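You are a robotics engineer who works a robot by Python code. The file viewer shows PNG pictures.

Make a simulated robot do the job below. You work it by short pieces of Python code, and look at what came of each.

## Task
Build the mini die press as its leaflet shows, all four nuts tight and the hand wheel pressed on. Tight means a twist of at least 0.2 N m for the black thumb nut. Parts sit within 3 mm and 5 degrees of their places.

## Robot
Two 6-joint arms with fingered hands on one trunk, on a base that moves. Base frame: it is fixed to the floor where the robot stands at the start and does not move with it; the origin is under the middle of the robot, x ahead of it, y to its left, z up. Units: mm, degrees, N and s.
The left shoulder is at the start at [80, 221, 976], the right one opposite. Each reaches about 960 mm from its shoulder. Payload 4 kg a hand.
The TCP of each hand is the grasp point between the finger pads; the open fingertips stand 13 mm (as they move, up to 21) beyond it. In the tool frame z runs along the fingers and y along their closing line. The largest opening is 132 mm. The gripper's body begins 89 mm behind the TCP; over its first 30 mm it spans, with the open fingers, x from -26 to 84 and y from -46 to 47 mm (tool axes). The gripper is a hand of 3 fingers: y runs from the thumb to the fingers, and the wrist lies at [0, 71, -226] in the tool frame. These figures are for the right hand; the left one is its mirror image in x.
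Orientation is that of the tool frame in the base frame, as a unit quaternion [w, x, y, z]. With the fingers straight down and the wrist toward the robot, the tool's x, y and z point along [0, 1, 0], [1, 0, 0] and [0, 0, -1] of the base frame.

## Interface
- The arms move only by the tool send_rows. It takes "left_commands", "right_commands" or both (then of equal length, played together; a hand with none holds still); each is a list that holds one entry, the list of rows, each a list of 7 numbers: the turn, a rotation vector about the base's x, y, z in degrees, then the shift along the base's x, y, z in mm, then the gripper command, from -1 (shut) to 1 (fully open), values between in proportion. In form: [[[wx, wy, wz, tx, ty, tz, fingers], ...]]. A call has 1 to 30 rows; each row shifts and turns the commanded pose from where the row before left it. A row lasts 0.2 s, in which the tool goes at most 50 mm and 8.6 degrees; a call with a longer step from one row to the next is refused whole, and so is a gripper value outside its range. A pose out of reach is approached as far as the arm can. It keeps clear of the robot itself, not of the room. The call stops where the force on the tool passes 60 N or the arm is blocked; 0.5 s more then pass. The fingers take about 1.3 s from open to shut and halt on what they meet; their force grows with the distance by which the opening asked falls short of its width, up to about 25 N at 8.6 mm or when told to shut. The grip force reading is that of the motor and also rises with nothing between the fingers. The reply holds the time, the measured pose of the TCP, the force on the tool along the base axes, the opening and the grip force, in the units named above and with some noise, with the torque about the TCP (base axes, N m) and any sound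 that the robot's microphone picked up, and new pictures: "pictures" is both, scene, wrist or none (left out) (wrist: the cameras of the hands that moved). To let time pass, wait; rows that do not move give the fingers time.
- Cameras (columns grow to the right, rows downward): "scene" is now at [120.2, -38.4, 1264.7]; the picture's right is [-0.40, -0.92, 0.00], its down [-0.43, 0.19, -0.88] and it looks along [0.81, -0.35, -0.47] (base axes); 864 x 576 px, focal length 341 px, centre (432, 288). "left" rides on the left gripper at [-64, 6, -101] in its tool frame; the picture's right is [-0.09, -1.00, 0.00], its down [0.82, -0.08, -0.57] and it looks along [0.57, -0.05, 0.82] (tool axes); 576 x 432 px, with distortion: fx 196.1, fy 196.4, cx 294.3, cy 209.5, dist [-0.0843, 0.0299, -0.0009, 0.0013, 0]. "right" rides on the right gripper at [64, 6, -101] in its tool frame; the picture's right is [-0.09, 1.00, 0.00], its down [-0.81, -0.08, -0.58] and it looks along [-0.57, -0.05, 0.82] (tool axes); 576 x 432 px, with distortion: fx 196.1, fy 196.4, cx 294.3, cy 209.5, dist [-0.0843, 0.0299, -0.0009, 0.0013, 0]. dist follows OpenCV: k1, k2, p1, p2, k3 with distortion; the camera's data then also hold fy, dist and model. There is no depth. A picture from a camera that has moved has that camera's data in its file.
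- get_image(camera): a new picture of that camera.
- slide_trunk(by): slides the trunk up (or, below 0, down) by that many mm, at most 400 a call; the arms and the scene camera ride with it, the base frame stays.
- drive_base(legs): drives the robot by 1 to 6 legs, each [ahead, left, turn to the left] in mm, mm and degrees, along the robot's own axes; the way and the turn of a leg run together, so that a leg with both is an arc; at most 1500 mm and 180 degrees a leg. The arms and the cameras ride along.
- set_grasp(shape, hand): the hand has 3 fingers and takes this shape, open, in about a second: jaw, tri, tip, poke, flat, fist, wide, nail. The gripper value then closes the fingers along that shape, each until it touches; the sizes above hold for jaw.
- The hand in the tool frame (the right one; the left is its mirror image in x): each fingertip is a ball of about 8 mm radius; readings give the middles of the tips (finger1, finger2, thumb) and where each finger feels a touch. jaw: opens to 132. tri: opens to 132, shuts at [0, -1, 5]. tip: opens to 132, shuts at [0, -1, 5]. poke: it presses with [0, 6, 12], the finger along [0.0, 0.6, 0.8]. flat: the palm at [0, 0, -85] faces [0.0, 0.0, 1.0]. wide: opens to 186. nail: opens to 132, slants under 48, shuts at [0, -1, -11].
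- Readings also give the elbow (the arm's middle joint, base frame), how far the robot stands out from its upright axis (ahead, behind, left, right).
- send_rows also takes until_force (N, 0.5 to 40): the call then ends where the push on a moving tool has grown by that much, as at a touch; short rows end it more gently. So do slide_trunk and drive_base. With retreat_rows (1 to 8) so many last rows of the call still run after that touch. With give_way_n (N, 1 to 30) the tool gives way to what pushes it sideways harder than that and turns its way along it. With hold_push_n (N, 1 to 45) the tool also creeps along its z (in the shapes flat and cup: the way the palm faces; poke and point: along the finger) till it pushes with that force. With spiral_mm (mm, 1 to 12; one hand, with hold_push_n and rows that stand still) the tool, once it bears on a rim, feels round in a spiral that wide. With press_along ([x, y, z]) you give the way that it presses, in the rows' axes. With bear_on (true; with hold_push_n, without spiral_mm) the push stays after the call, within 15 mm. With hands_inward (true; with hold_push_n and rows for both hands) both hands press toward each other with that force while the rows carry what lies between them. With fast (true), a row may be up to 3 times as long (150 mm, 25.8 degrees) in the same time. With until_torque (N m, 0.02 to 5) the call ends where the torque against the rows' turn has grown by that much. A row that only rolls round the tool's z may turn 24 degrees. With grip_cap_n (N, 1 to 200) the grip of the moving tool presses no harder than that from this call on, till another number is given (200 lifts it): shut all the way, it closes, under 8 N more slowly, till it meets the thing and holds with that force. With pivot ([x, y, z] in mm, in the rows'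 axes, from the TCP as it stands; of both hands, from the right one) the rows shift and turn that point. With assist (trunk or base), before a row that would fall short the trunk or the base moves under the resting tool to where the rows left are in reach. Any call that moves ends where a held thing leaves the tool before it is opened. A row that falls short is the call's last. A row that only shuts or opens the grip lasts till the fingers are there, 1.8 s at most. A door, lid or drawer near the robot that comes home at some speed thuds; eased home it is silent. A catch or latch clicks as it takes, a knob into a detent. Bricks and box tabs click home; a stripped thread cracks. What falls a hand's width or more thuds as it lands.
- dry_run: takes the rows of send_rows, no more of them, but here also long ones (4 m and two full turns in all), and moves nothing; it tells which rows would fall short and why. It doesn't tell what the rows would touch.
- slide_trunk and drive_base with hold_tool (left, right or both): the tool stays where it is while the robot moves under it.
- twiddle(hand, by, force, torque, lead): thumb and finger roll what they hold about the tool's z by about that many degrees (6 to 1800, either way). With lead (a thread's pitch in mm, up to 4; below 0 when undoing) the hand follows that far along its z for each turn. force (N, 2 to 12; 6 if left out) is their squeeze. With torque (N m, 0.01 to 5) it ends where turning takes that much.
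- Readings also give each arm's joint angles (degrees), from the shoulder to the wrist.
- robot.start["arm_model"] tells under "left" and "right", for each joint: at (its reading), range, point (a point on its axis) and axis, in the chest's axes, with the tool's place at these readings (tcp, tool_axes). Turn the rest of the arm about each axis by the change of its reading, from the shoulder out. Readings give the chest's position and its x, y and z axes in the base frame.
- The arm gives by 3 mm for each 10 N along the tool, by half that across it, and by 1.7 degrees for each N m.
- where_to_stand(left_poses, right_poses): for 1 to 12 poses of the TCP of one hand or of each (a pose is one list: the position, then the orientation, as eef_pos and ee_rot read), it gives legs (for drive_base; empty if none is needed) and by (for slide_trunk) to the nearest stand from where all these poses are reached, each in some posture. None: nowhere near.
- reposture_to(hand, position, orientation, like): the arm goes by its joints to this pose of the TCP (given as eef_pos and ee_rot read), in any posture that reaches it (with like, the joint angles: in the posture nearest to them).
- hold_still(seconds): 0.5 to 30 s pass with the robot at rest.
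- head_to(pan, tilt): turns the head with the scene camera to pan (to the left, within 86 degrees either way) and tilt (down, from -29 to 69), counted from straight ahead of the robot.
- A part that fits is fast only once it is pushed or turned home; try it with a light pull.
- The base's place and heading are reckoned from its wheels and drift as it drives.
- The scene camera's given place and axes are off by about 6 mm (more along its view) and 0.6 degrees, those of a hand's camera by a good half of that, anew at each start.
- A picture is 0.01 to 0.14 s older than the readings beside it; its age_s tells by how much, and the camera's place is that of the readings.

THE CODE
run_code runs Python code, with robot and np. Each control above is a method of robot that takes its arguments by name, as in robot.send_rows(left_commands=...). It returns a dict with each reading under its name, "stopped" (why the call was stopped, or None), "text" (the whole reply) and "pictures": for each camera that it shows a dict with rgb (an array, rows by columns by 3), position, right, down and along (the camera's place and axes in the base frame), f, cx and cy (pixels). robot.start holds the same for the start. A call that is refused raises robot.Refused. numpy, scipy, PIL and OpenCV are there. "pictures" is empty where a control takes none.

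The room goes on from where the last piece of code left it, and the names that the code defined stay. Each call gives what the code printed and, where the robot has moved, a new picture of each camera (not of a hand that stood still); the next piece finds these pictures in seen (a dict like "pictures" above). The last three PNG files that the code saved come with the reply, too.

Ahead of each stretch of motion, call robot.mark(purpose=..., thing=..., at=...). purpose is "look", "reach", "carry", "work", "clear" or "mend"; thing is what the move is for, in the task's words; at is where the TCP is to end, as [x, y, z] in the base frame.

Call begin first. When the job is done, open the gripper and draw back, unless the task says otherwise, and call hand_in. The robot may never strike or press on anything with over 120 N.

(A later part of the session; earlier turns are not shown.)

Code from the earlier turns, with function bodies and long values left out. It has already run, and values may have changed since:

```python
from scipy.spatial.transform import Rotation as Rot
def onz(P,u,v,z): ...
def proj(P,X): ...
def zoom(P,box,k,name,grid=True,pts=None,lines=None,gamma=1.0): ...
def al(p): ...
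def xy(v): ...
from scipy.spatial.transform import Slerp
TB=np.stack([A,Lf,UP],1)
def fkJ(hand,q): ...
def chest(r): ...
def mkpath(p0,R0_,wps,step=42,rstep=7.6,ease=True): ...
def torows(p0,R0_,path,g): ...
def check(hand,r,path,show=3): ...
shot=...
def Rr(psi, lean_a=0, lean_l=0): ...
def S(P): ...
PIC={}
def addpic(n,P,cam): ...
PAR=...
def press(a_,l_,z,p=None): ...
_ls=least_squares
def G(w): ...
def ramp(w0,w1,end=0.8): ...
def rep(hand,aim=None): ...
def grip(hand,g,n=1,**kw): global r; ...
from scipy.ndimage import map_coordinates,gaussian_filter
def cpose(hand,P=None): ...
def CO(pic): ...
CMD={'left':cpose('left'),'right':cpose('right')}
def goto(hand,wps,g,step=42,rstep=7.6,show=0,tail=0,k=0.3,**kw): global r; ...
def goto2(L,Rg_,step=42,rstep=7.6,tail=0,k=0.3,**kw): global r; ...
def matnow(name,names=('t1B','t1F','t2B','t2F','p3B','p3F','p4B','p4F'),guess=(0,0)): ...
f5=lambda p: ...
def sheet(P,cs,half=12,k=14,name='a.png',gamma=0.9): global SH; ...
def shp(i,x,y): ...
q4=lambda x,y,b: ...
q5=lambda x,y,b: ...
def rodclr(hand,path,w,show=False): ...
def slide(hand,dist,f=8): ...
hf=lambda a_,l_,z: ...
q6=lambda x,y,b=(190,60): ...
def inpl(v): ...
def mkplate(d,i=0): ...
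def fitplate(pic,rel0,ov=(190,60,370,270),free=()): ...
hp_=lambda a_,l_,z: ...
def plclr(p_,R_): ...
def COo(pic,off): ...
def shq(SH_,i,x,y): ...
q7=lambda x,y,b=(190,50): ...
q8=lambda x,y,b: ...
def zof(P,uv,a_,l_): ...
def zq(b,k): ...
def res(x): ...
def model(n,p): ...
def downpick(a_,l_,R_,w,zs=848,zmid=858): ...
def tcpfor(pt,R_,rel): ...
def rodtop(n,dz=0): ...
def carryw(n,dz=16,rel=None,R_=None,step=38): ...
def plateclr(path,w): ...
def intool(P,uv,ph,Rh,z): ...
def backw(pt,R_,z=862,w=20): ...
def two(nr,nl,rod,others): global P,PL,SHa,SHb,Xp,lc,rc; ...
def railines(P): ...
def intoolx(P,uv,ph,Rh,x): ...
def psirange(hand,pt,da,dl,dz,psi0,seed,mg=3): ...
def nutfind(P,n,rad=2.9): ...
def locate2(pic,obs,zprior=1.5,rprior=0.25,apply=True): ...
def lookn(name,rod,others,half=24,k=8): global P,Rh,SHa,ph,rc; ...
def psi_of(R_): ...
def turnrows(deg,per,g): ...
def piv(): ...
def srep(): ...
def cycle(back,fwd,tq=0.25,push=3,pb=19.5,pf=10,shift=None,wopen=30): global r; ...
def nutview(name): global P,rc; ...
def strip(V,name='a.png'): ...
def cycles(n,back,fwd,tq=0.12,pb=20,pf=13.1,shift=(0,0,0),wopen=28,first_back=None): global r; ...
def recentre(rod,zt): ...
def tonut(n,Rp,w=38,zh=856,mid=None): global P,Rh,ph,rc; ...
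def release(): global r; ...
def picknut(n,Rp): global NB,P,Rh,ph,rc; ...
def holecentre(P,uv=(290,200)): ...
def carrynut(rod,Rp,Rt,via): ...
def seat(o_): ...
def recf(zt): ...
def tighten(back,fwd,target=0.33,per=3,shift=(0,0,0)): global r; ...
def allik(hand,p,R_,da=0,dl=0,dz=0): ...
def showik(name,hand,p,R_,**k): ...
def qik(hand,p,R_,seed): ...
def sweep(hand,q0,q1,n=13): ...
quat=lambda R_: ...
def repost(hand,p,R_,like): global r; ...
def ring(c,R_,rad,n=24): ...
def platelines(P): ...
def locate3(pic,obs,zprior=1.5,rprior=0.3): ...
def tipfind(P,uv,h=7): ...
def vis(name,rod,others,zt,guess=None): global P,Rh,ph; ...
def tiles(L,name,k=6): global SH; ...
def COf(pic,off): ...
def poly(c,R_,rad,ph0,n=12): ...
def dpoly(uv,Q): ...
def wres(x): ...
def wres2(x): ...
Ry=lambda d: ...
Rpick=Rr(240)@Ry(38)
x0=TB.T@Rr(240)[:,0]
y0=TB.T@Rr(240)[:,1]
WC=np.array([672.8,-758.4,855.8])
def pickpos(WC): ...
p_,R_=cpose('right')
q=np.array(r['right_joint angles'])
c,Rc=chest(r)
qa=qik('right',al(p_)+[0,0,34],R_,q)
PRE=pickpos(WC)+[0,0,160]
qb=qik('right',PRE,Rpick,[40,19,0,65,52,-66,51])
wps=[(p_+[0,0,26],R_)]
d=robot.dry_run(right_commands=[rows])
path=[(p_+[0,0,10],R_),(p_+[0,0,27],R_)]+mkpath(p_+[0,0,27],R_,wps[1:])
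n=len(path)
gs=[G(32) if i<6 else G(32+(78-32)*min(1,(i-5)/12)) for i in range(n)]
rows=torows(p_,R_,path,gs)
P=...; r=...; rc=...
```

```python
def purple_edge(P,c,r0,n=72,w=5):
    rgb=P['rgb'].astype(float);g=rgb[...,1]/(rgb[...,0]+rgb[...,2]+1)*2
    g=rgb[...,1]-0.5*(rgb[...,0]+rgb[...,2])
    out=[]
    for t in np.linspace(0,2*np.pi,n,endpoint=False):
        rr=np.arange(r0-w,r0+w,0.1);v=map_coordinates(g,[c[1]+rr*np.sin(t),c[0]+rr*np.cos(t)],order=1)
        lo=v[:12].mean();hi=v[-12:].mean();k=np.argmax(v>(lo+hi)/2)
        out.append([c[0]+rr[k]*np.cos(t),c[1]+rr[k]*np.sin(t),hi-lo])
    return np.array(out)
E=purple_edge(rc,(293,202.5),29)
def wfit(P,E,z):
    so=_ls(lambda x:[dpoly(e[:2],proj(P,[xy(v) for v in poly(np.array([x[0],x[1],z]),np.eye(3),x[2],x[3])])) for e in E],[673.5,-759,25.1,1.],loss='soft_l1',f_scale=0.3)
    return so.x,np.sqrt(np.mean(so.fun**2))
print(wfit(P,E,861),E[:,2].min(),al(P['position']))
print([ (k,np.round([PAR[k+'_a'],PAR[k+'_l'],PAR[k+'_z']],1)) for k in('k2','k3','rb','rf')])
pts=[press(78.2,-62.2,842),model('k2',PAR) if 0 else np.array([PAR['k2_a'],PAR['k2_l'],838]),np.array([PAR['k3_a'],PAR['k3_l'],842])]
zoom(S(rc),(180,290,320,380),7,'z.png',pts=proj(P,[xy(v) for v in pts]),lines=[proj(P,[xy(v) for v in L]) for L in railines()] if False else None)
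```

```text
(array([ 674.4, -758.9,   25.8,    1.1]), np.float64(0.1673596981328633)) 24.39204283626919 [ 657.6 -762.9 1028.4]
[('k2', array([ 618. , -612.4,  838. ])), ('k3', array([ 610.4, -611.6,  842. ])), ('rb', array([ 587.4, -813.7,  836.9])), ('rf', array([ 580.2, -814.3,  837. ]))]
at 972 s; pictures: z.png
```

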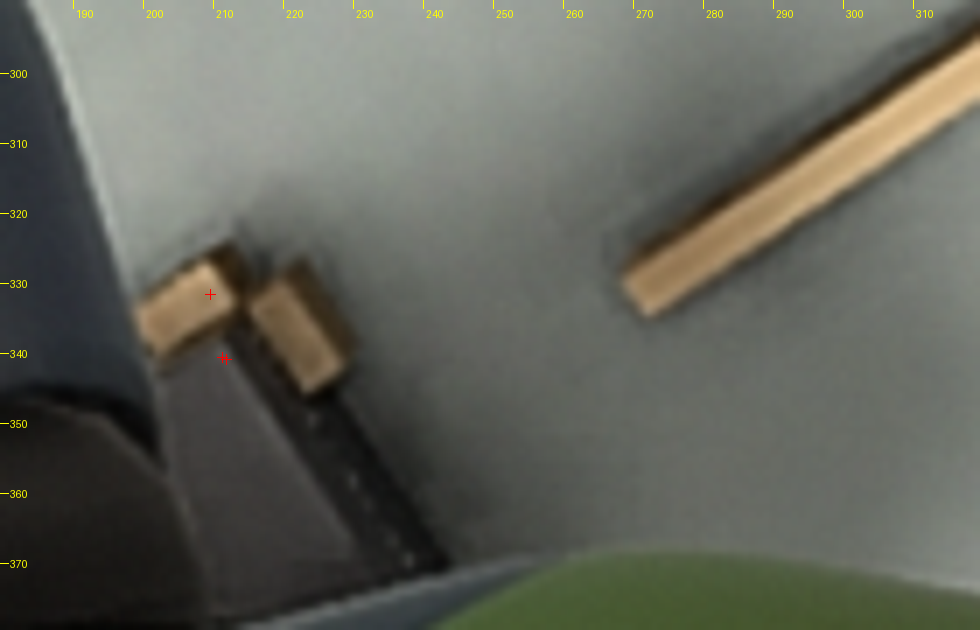

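```python
WC=np.array([674.4,-758.9,855.8])
def pickpos(WC): return WC-3.0*x0-0.8*y0+[0,0,3.4]
goto('right',[(xy(pickpos(WC)),Rpick)],ramp(78,62,0.7),step=16,tail=1,k=1)
rc=shot('right',4);addpic('W2',rc,'right');P=CO('W2')
uv=proj(P,xy([674.4,-758.9,861]))[0];print(uv,al(P['position']))
E=purple_edge(rc,uv,42.3);E=E[E[:,2]>20];print(len(E));xf,e=wfit(P,E,861);print(xf,e)
zoom(S(rc),(194,110,394,310),5,'z.png',lines=[proj(P,[xy(v) for v in poly(np.array([xf[0],xf[1],861]),np.eye(3),xf[2],xf[3])])]);print(r['right_fingertips'])
```

```text
rows 5 min margin 42 max joint step 2
t 974.2 right stopped:None F [0.4 0.9 0.1] T [-0.01, -0.01, -0.01] w 61.5 g 0.1 at [672.09, -757.07, 859.46] err [-0.11, -0.36, 0.26] rot [-0.28, -0.03, -0.07]
[287.3 197.2] [ 658.  -759.8  979.7]
62
[ 674.8 -759.2   25.9    0.5] 0.16980994275036598
[[11.7, 38.9, 4.8], [-12.3, 39.3, 4.9], [-0.2, -39.6, 3.9]]
at 974 s; pictures: scene, right, z.png
```

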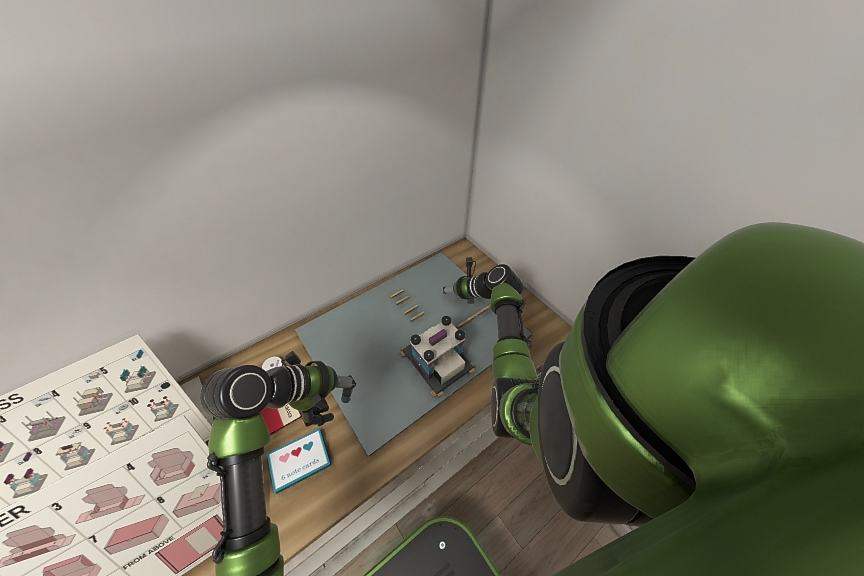

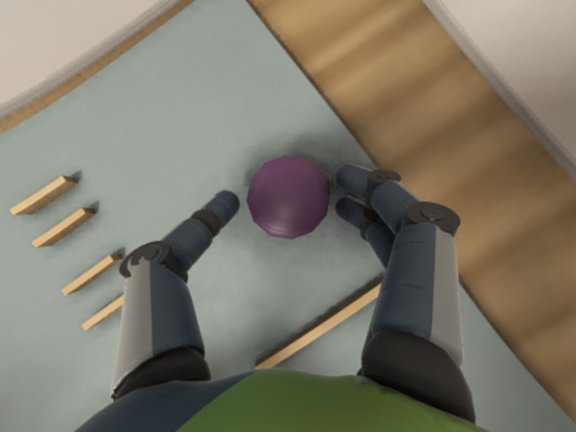

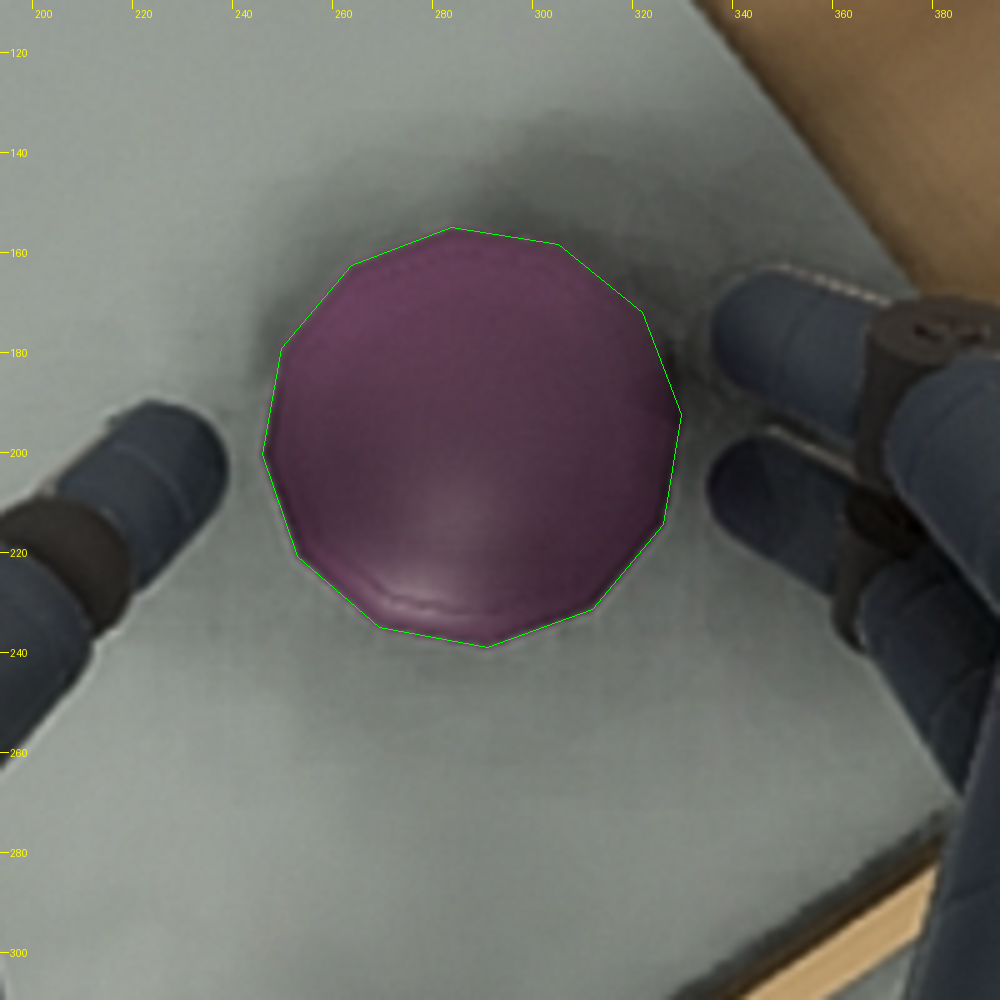

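```python
pre=cpose('right')
grip('right',-1,1,grip_cap_n=5);print(r.get('right_touch'))
grip('right',-1,2,grip_cap_n=200);print(r.get('right_touch'))
rc=shot('right',4);addpic('W3',rc,'right');P=CO('W3')
uv=proj(P,xy([674.8,-759.2,861]))[0]
E=purple_edge(rc,uv,42.3);E=E[E[:,2]>20];print(len(E));xf,e=wfit(P,E,861);print(xf,e)
zoom(S(rc),(194,110,394,310),5,'z.png',lines=[proj(P,[xy(v) for v in poly(np.array([xf[0],xf[1],861]),np.eye(3),xf[2],xf[3])])]);print(r['right_fingertips'])
```

```text
t 975.6 right stopped:None F [-0.3  1.1 -0.2] T [0.02, -0.02, 0.01] w 47.1 g 5.2 at [672.07, -755.28, 859.26]
  > right_touch: [[8.5, 26.1, 6.2], [-9.7, 24.6, 6.1], [-0.2, -25.0, 4.3]]
  tips [[11.6, 31.9, 5.3], [-12.2, 30.7, 4.7], [0.5, -32.2, 4.1]]
[[8.5, 26.1, 6.2], [-9.7, 24.6, 6.1], [-0.2, -25.0, 4.3]]
t 976.8 right stopped:None F [0.1 0.4 1.2] T [-0.1, -0.02, -0.01] w 45.1 g 25.6 at [672.13, -755.34, 859.57]
  > right_touch: [[7.9, 27.3, 6.5], [-9.8, 26.6, 5.9], [-0.9, -22.4, 4.3]]
  tips [[11.9, 31.2, 5.3], [-12.2, 30.7, 4.7], [0.5, -28.7, 2.8]]
[[7.9, 27.3, 6.5], [-9.8, 26.6, 5.9], [-0.9, -22.4, 4.3]]
50
[ 674.6 -758.5   25.9    0.9] 0.18683135711720508
[[11.9, 31.2, 5.3], [-12.2, 30.7, 4.7], [0.5, -28.7, 2.8]]
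at 977 s; pictures: scene, right, z.png
```

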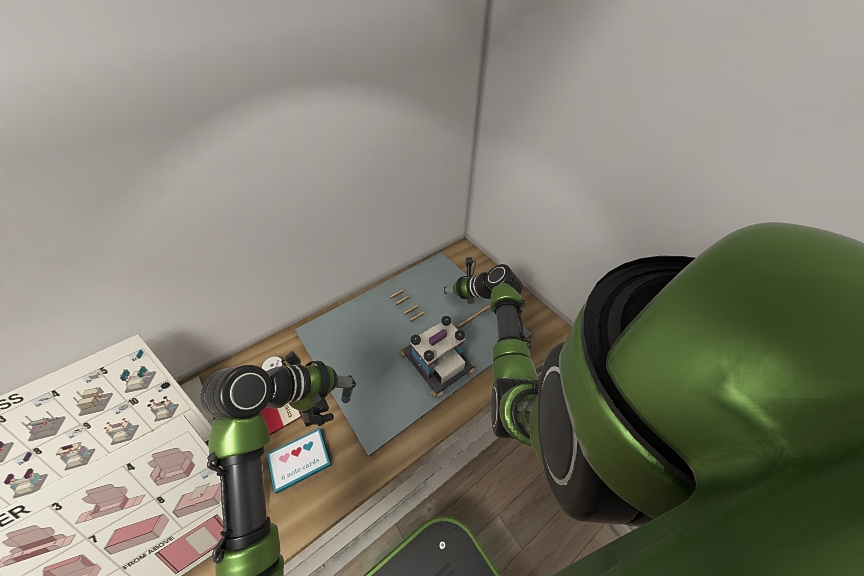

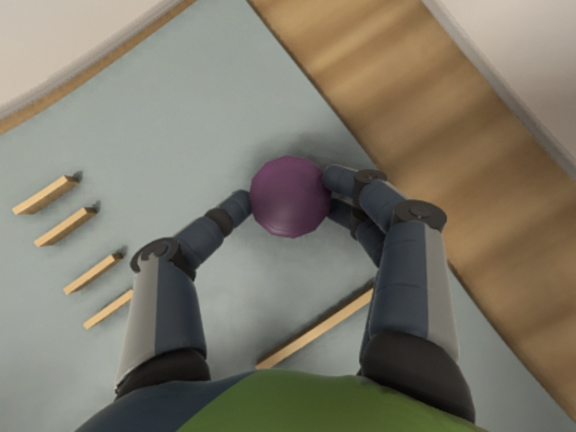

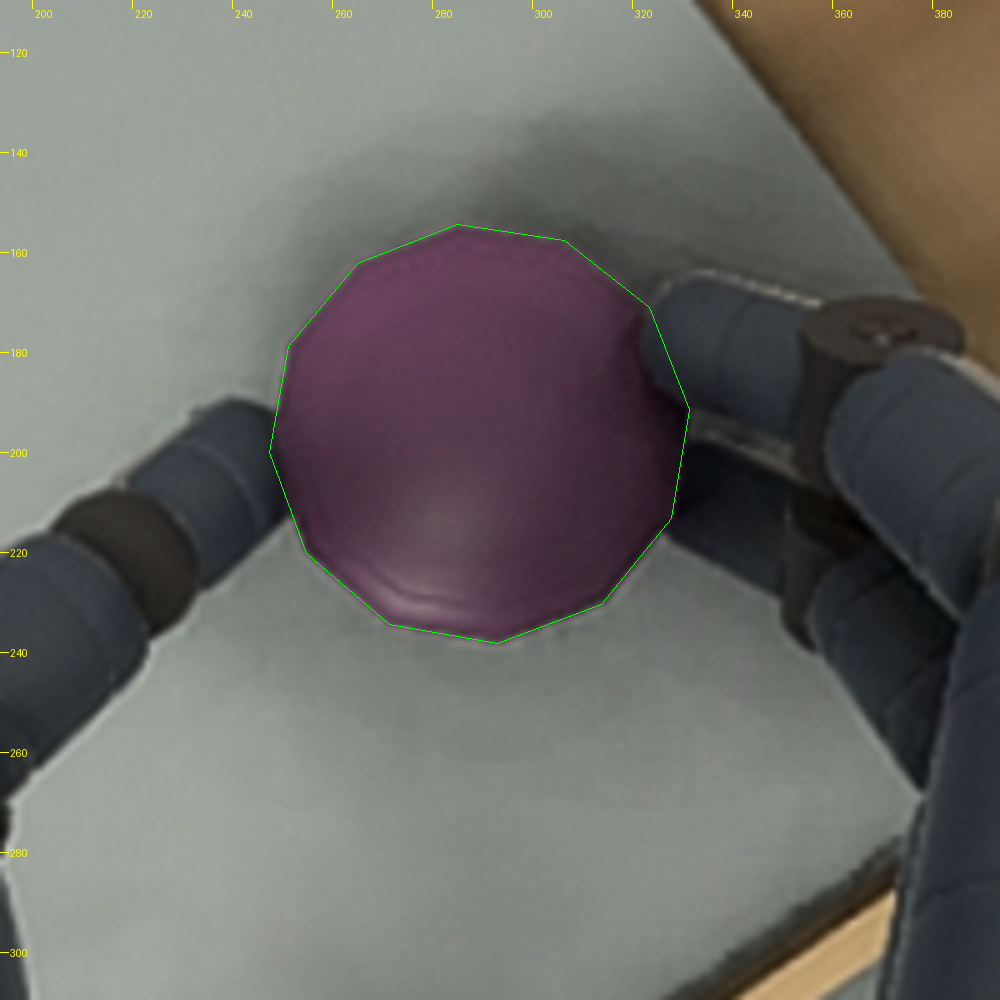

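```python
ph,Rh=cpose('right',rc)
W_t=Rh.T@(xy([xf[0],xf[1],861])-ph);ax_t=Rh.T@np.array([0,0,-1.]);Rw_t=Rh.T@TB@Rot.from_rotvec([0,0,np.radians(xf[3])]).as_matrix()
print(W_t.round(2),ax_t.round(4))
AXE=np.array([532.1,-634.2,870.]);AD=np.array([-0.0105,1,0]);AD/=np.linalg.norm(AD)
def wheelpose(gap,off=(0,0,0),R0=Rr(180,52)):
    v=R0@ax_t;w=np.cross(v,xy(AD));R_=Rot.from_rotvec(w/np.linalg.norm(w)*np.arcsin(np.linalg.norm(w))).as_matrix()@R0
    hub=xy(AXE-gap*AD+np.array(off));return hub-R_@(W_t+31*ax_t),R_
p1,R1=wheelpose(32,(8,0,55));p2,R2=wheelpose(10);print(al(p1),al(p2),al(wheelpose(-18.6)[0]))
CMD['right']=cpose('right');CMD['left']=cpose('left');pp_,RR_=CMD['right']
Rm=Slerp([0,1],Rot.from_matrix([RR_,R1]))
wr=[(pp_+[0,0,22],RR_),(xy([640,-745,915]),Rm(0.35).as_matrix()),(p1,R1)]
path=mkpath(pp_,RR_,wr);check('right',r,path,2)
LH=press(0,-4,980);RL=Rr(90,-3)
wl=[(xy([515,-420,1003]),Rr(90,-6)),(xy(LH),RL)]
pathl=mkpath(*CMD['left'],wl);check('left',r,pathl,2)
rowsr=torows(pp_,RR_,path,[-1]*len(path));rowsl=torows(*CMD['left'],pathl,[G(10)]*len(pathl))
rowsl=[[0,0,0,0,0,0,G(27)]]*(len(rowsr)-len(rowsl))+rowsl
d=robot.dry_run(right_commands=[rowsr],left_commands=[rowsl]);print(d['text'][-700:])
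```

```text
[3.8 1.5 1.3] [-0.6 -0.   0.8]
[ 542.2 -695.8  928.8] [ 534.  -673.8  873.8] [ 533.7 -645.2  873.8]
0 tcp [ 672. -755.  880.] q [ 40.  18.  73.  50. -70.  56.] elb [ 255. -525. 1091.] wr [ 516. -746. 1057.] e0
2 tcp [ 665. -753.  902.] q [ 40.  21.  75.  48. -76.  74.] elb [ 269. -539. 1101.] wr [ 530. -763. 1095.] e0
4 tcp [ 649. -748.  912.] q [ 42.  24.  74.  49. -81.  88.] elb [ 279. -553. 1109.] wr [ 534. -783. 1115.] e0
6 tcp [ 633. -742.  917.] q [ 43.  27.  70.  51. -85. 101.] elb [ 287. -568. 1119.] wr [ 536. -806. 1123.] e0
8 tcp [ 615. -734.  922.] q [ 45.  29.  67.  53. -88. 112.] elb [ 291. -582. 1128.] wr [ 532. -828. 1123.] e0
10 tcp [ 595. -725.  925.] q [ 47.  31.  63.  55. -90. 123.] elb [ 291. -593. 1133.] wr [ 523. -847. 1114.] e0
12 tcp [ 573. -713.  928.] q [ 50.  31.  59.  58. -92. 134.] elb [ 286. -601. 1135.] wr [ 506. -863. 1098.] e0
14 tcp [ 549. -699.  929.] q [ 52.  30.  57.  61. -94. 144.] elb [ 275. -603. 1131.] wr [ 481. -873. 1075.] e0
15 tcp [ 542. -696.  929.] q [ 53.  30.  57.  61. -94. 146.] elb [ 271. -603. 1130.] wr [ 474. -874. 1068.] e0
rows 16 min margin 21 max joint step 9
0 tcp [ 501. -283. 1002.] q [-28.   8. 112.  42. -92. 131.] elb [ 225.  -30. 1072.] wr [ 501. -178. 1214.] e0
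2 tcp [ 508. -356. 1003.] q [-36.  15. 103.  36. -87. 135.] elb [ 253.  -68. 1086.] wr [ 508. -257. 1217.] e0
4 tcp [ 516. -429. 1003.] q [-43.  24.  92.  32. -82. 138.] elb [ 278. -113. 1109.] wr [ 516. -336. 1220.] e0
6 tcp [ 524. -501.  993.] q [-48.  33.  75.  29. -74. 139.] elb [ 300. -163. 1143.] wr [ 524. -414. 1213.] e0
8 tcp [ 531. -555.  980.] q [-51.  42.  58.  28. -66. 138.] elb [ 317. -204. 1182.] wr [ 531. -472. 1202.] e0
rows 9 min margin 23 max joint step 11
every row is in reach
left fingertips at the last pose, as now bent (base frame): [[692.0, -313.0, 976.0], [669.0, -321.0, 976.0], [696.0, -358.0, 980.0]]
right fingertips at the last pose, as now bent (base frame): [[721.0, -480.0, 918.0], [714.0, -467.0, 937.0], [774.0, -454.0, 928.0]]
at 977 s; pictures: scene
```

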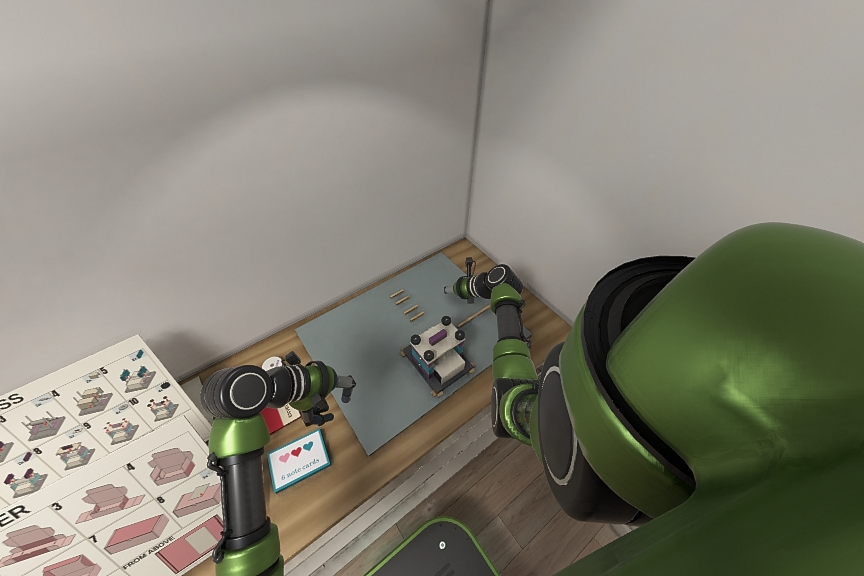

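```python
P1=CO('W1')
for uv in((362,2),(420,76),(500,172),(570,256)): print(al(onz(P1,*uv,828)).round())
zoom(PIC['W1'][0],(340,0,576,280),4,'z.png')
sc=shot('scene',4);zoom(S(sc),(420,220,580,380),6,'z2.png')
c,Rc=chest(r)
for g in(32,12):
    p1,R1=wheelpose(g,(5,0,55));q=qik('right',al(p1),R1,[53,30,0,57,61,-94,146]);a_,b_,J,ps=fkJ('right',q)
    print(g,[al(Rc@x+c).round().tolist() for x in ps]);print((TB.T@Rc@J[3:]).round(2))
q=np.array(r['right_joint angles']);a_,b_,J,ps=fkJ('right',q);print([al(Rc@x+c).round().tolist() for x in ps]);print((TB.T@Rc@J[3:]).round(2))
```

```text
[ 814. -947.  828.]
[ 709. -945.  828.]
[ 581. -948.  828.]
[ 481. -946.  828.]
32 [[141.0, -429.0, 1541.0], [141.0, -429.0, 1437.0], [269.0, -602.0, 1128.0], [333.0, -688.0, 1083.0], [471.0, -874.0, 1068.0], [515.0, -831.0, 1035.0]]
[[  -0.1 -160.7 -160.7  118.9  -84.   126.9]
 [   0.2 -119.1 -119.1 -160.3  -48.4  122.2]
 [-200.    -0.    -0.   -12.8 -174.9  -94.7]]
12 [[141.0, -429.0, 1541.0], [141.0, -429.0, 1437.0], [262.0, -585.0, 1116.0], [328.0, -670.0, 1075.0], [471.0, -854.0, 1068.0], [515.0, -811.0, 1035.0]]
[[  -0.1 -158.  -158.   122.5  -78.6  126.9]
 [   0.2 -122.6 -122.6 -158.   -54.5  122.2]
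 [-200.    -0.    -0.    -5.9 -175.6  -94.7]]
[[141.0, -429.0, 1541.0], [141.0, -429.0, 1437.0], [253.0, -525.0, 1091.0], [335.0, -595.0, 1049.0], [512.0, -746.0, 1040.0], [563.0, -724.0, 997.0]]
[[  -0.1 -130.  -130.   151.9  -87.1  146.4]
 [   0.2 -152.  -152.  -129.9  -92.8   63.3]
 [-200.    -0.1   -0.1   -7.6 -154.3 -120.7]]
at 977 s; pictures: z.png, z2.png
```

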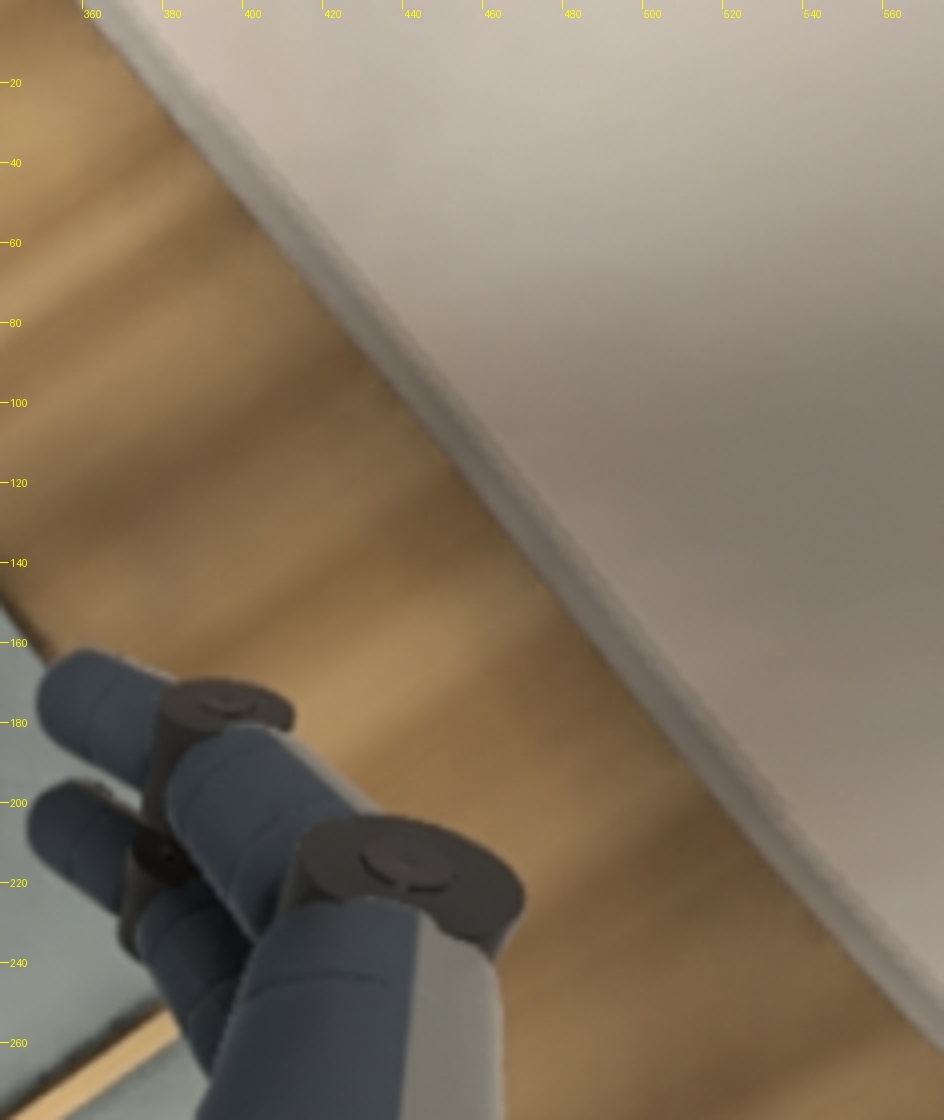

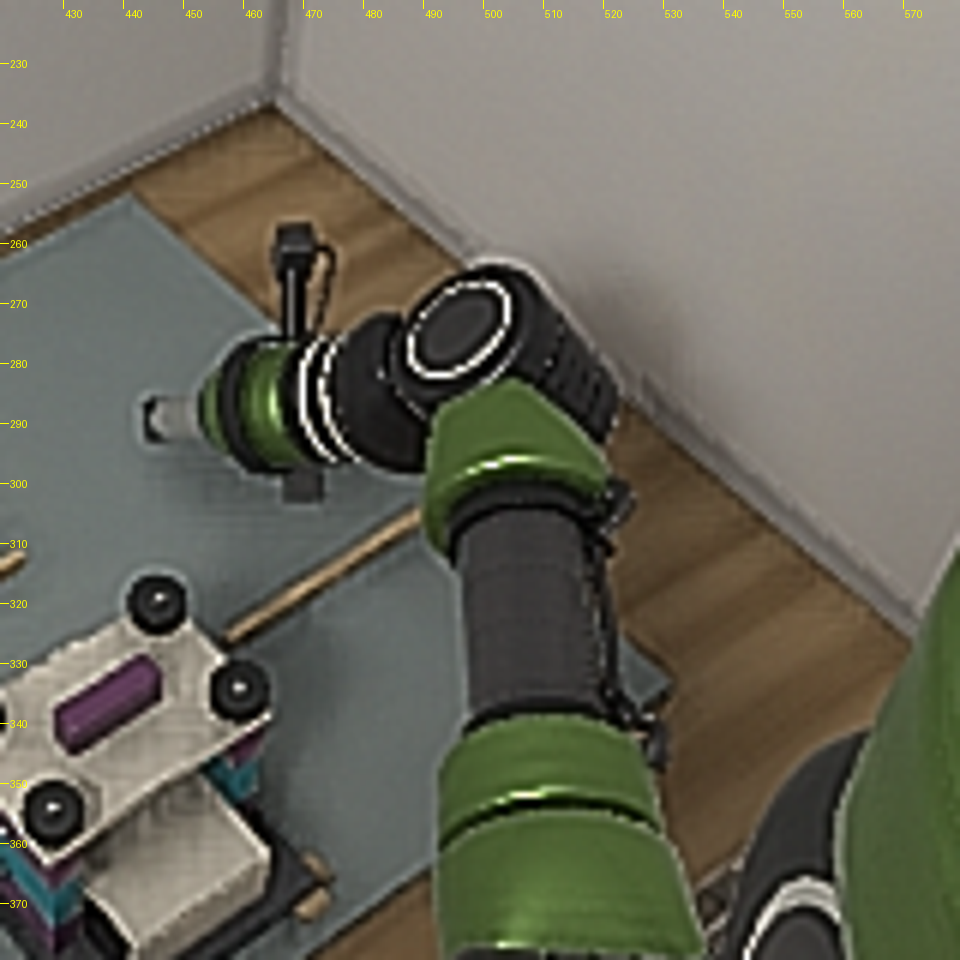

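```python
p1,R1=wheelpose(15,(4,0,52))
CMD['right']=cpose('right');CMD['left']=cpose('left');pp_,RR_=CMD['right']
Rm=Slerp([0,1],Rot.from_matrix([RR_,R1]))
wr=[(pp_+[0,0,20],RR_),(xy([638,-738,912]),Rm(0.35).as_matrix()),(p1,R1)]
robot.mark(purpose='carry',thing='hand wheel',at=wheelpose(0)[0].tolist())
goto2((wl,ramp(27,10),5),(wr,-1),tail=1)
print(r['right_fingertips'],r.get('right_touch'))
rc=shot('right',4);addpic('W4',rc,'right');P=CO('W4');lc=shot('left',4);addpic('LW1',lc,'left');PL=CO('LW1')
pts=[AXE]+[rodtop(n) for n in('FL','FR','BL','BR')] if False else [AXE]+[press(sa*27.9,sl*48.8,952.7) for sa in(-1,1) for sl in(-1,1)]
zoom(S(rc),(174,70,414,290),4,'z.png',pts=proj(P,[xy(v) for v in pts]))
zoom(S(lc),(150,60,470,320),3,'z2.png',pts=proj(PL,[xy(v) for v in pts]))
```

```text
rows 9 min margin 23 max joint step 11
rows 16 min margin 21 max joint step 9
t 980.9 left stopped:None F [ 0.6 -0.2 -0.5] T [0.02, 0.02, 0.01] w 10.7 g 0.0 at [529.02, -555.73, 980.04] err [-2.06, -1.12, 0.04] rot [-0.18, 0.19, -0.1]
  > right_touch: [[8.2, 25.9, 6.7], [-10.0, 26.1, 5.7], [-0.7, -23.1, 4.2]]
t 980.9 right stopped:None F [ 0.4 -0.6 -0.4] T [-0.01, 0.01, 0.0] w 44.2 g 24.8 at [538.31, -680.41, 925.75] err [0.25, -1.56, -0.04] rot [0.36, -0.01, 0.24]
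  > right_touch: [[8.2, 25.9, 6.7], [-10.0, 26.1, 5.7], [-0.7, -23.1, 4.2]]
[[12.8, 29.0, 4.9], [-12.2, 30.7, 4.7], [0.5, -28.7, 2.8]] [[8.2, 25.9, 6.7], [-10.0, 26.1, 5.7], [-0.7, -23.1, 4.2]]
at 981 s; pictures: scene, right, left, z.png, z2.png
```

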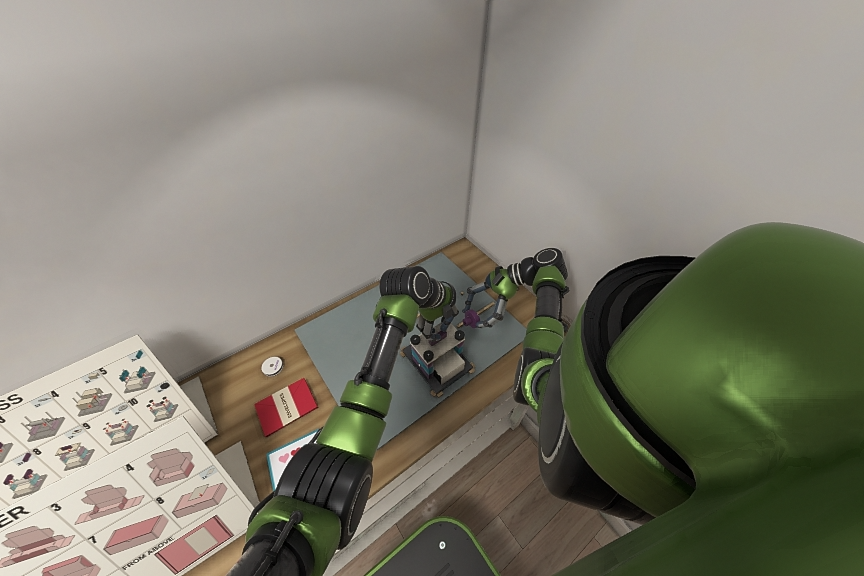

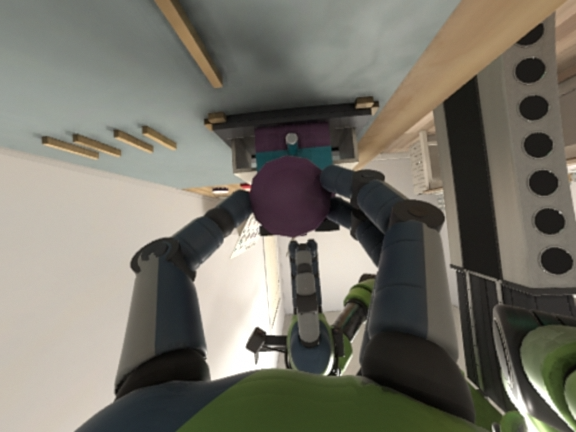

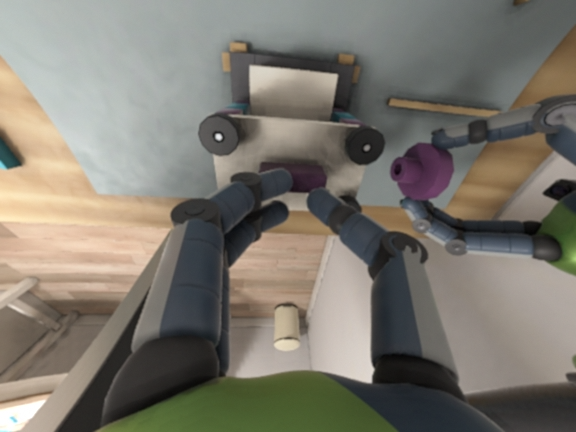

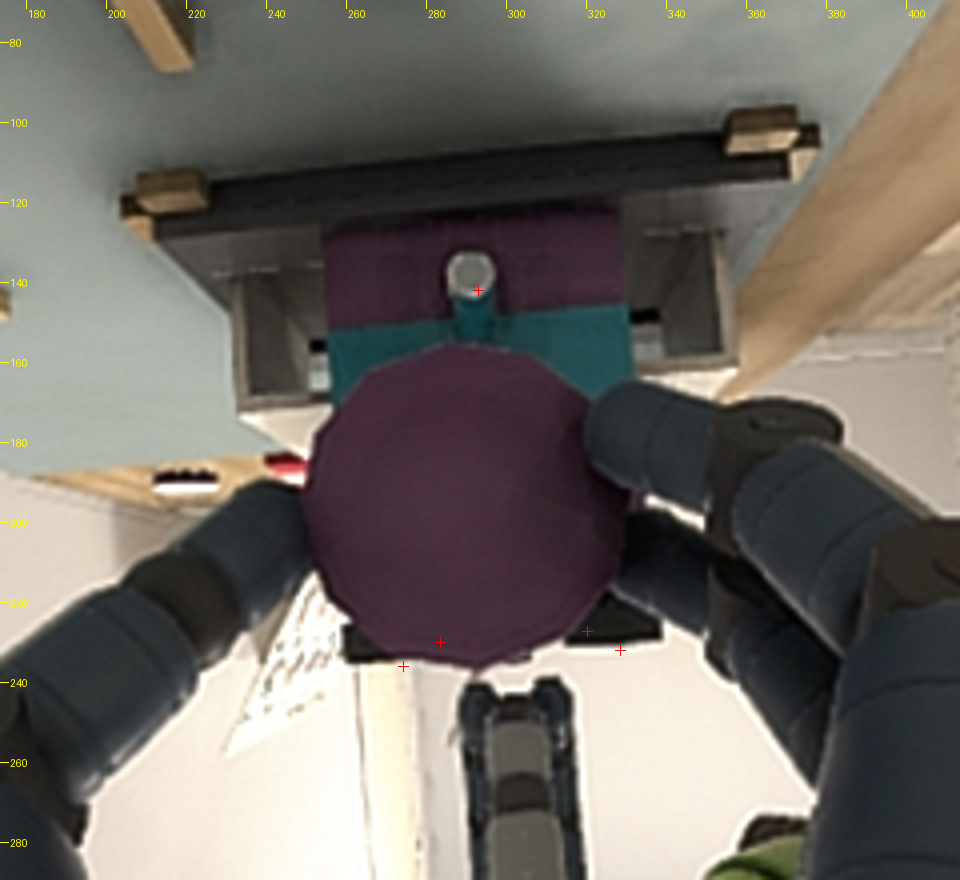

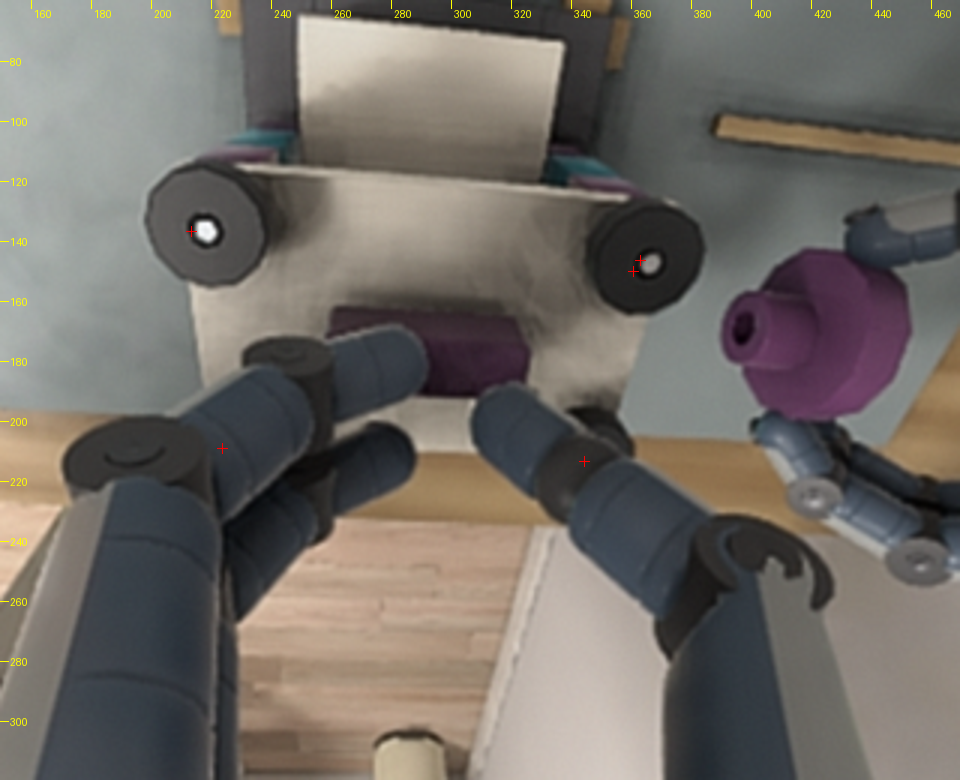

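```python
zoom(S(lc),(380,120,470,210),11,'z.png',gamma=0.7)
zoom(S(rc),(196,88,386,178),7,'z2.png',gamma=0.55)
zoom(S(lc),(210,30,420,120),6,'z3.png',gamma=0.7)
print(tipfind(lc,(218,136.5)),tipfind(lc,(366.3,147.5)))
```

```text
[218.2 136.5] [366.5 147.5]
at 981 s; pictures: z.png, z2.png, z3.png
```

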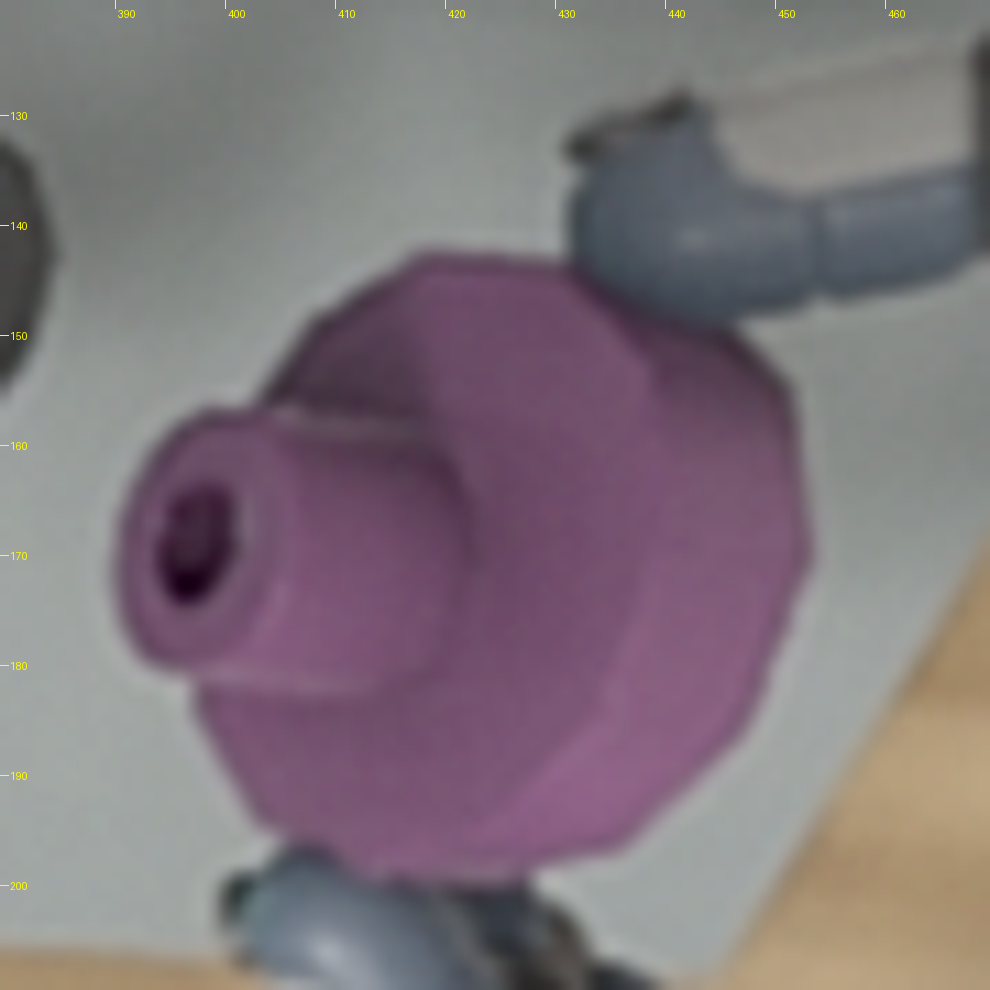

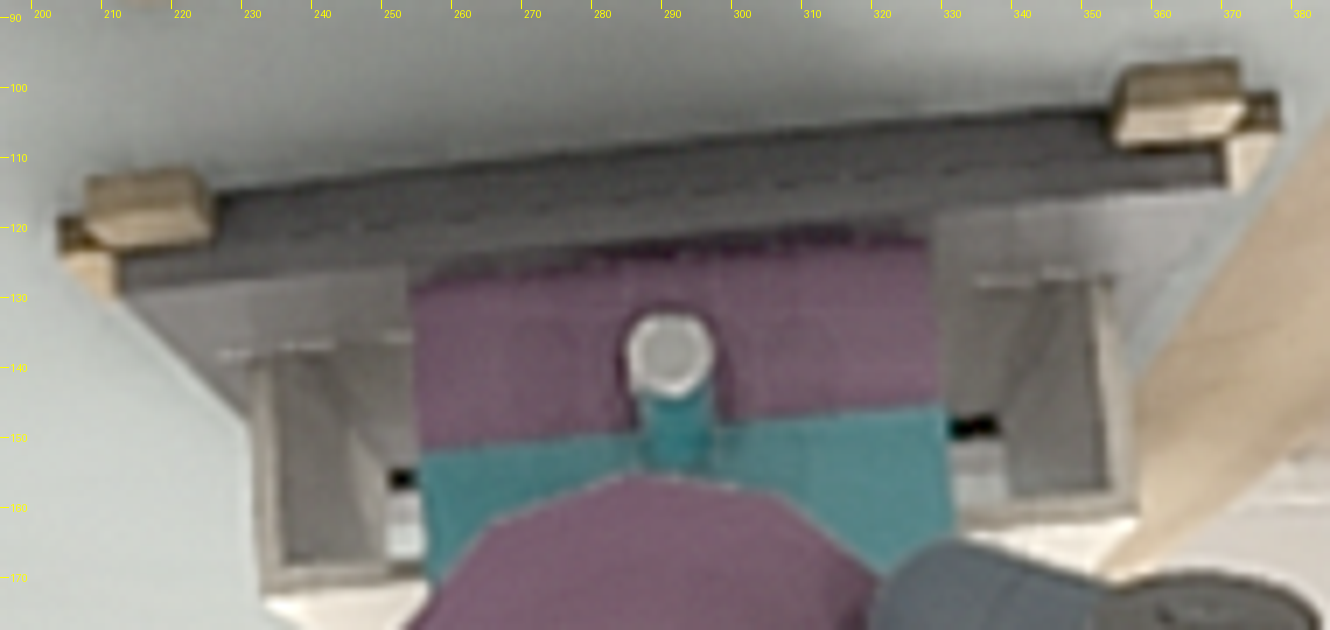

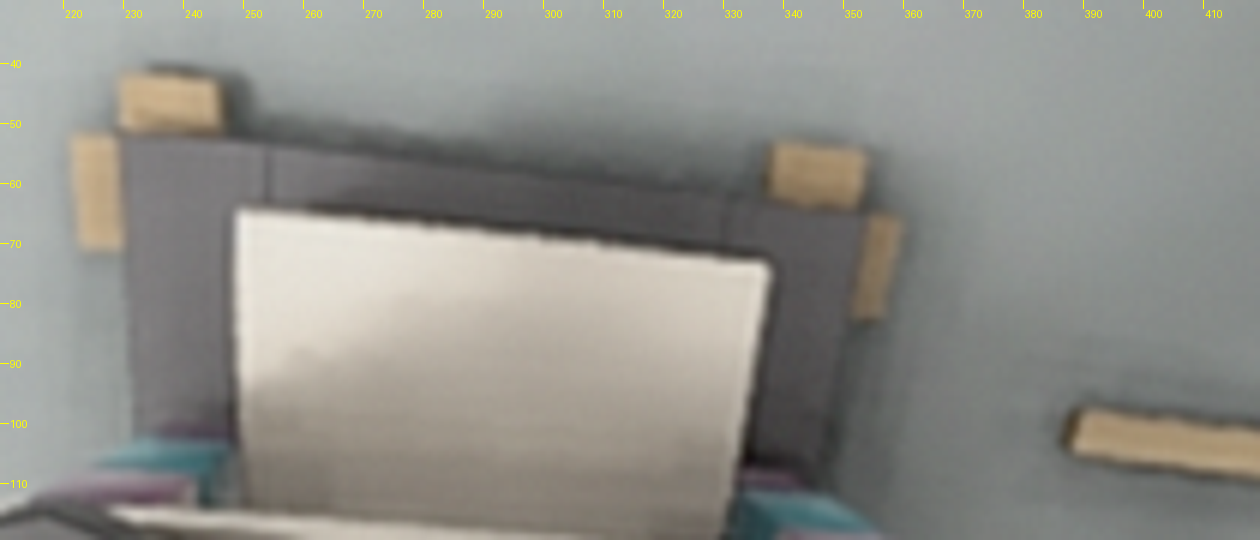

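```python
P,ph,Rh=locate3('W4',[(press(78.2,-62.2,842),(212.3,129.6)),(press(-78.2,-62.2,842),(370.8,114.0)),(AXE,(291.3,138.2))],zprior=3,rprior=0.4)
PL,phl,Rhl=locate3('LW1',[(press(27.9,48.8,952.7),(218.2,136.5)),(press(27.9,-48.8,952.7),(366.5,147.5)),(press(78.2,62.2,842),(229.3,52.2)),(press(78.2,-62.2,842),(353.8,65.0))],zprior=3,rprior=0.4)
def wcurves(c,Rw,T=13.6,Rr_=25.8):
    # c: centre of the silhouette plane (1.6 under the back face), Rw z: away from the hub
    z=Rw[:,2]
    return dict(back=poly(c,Rw,Rr_,0),front=poly(c-(T-1.6)*z,Rw,Rr_,0),hub=np.array(ring(c-31*z,Rw,10.5)),hole=np.array(ring(c-31*z,Rw,5.0)),root=np.array(ring(c-(T-1.6)*z,Rw,10.5)))
c_=ph+Rh@W_t;Rw=Rh@Rw_t;print(al(c_),al(-Rw[:,2]).round(3))
cv=wcurves(c_,Rw)
zoom(S(lc),(380,120,470,210),11,'z.png',gamma=0.7,lines=[proj(PL,v) for v in cv.values()])
zoom(S(rc),(230,120,350,250),8,'z2.png',gamma=0.7,lines=[proj(P,cv['back']),proj(P,[xy(AXE)+TB@[5*np.cos(t),0,5*np.sin(t)] for t in np.linspace(0,6.3,20)])])
```

```text
locate3 W4 d [-1.17, 4.67, 0.74] rot [-0.23, 0.12, 0.31] OFF [1.76, 4.12, -1.19] res [0.2, -0.2, -0.0, -0.2, -0.1, 1.4]
locate3 LW1 d [0.35, 2.65, 0.75] rot [0.01, 0.32, 0.18] OFF [1.36, 1.82, -0.33] res [-0.1, 0.2, 0.0, -0.4, 0.0, -0.1, 0.1, 0.3]
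[ 535.7 -677.1  922.7] [-0.  1.  0.]
at 981 s; pictures: z.png, z2.png
```

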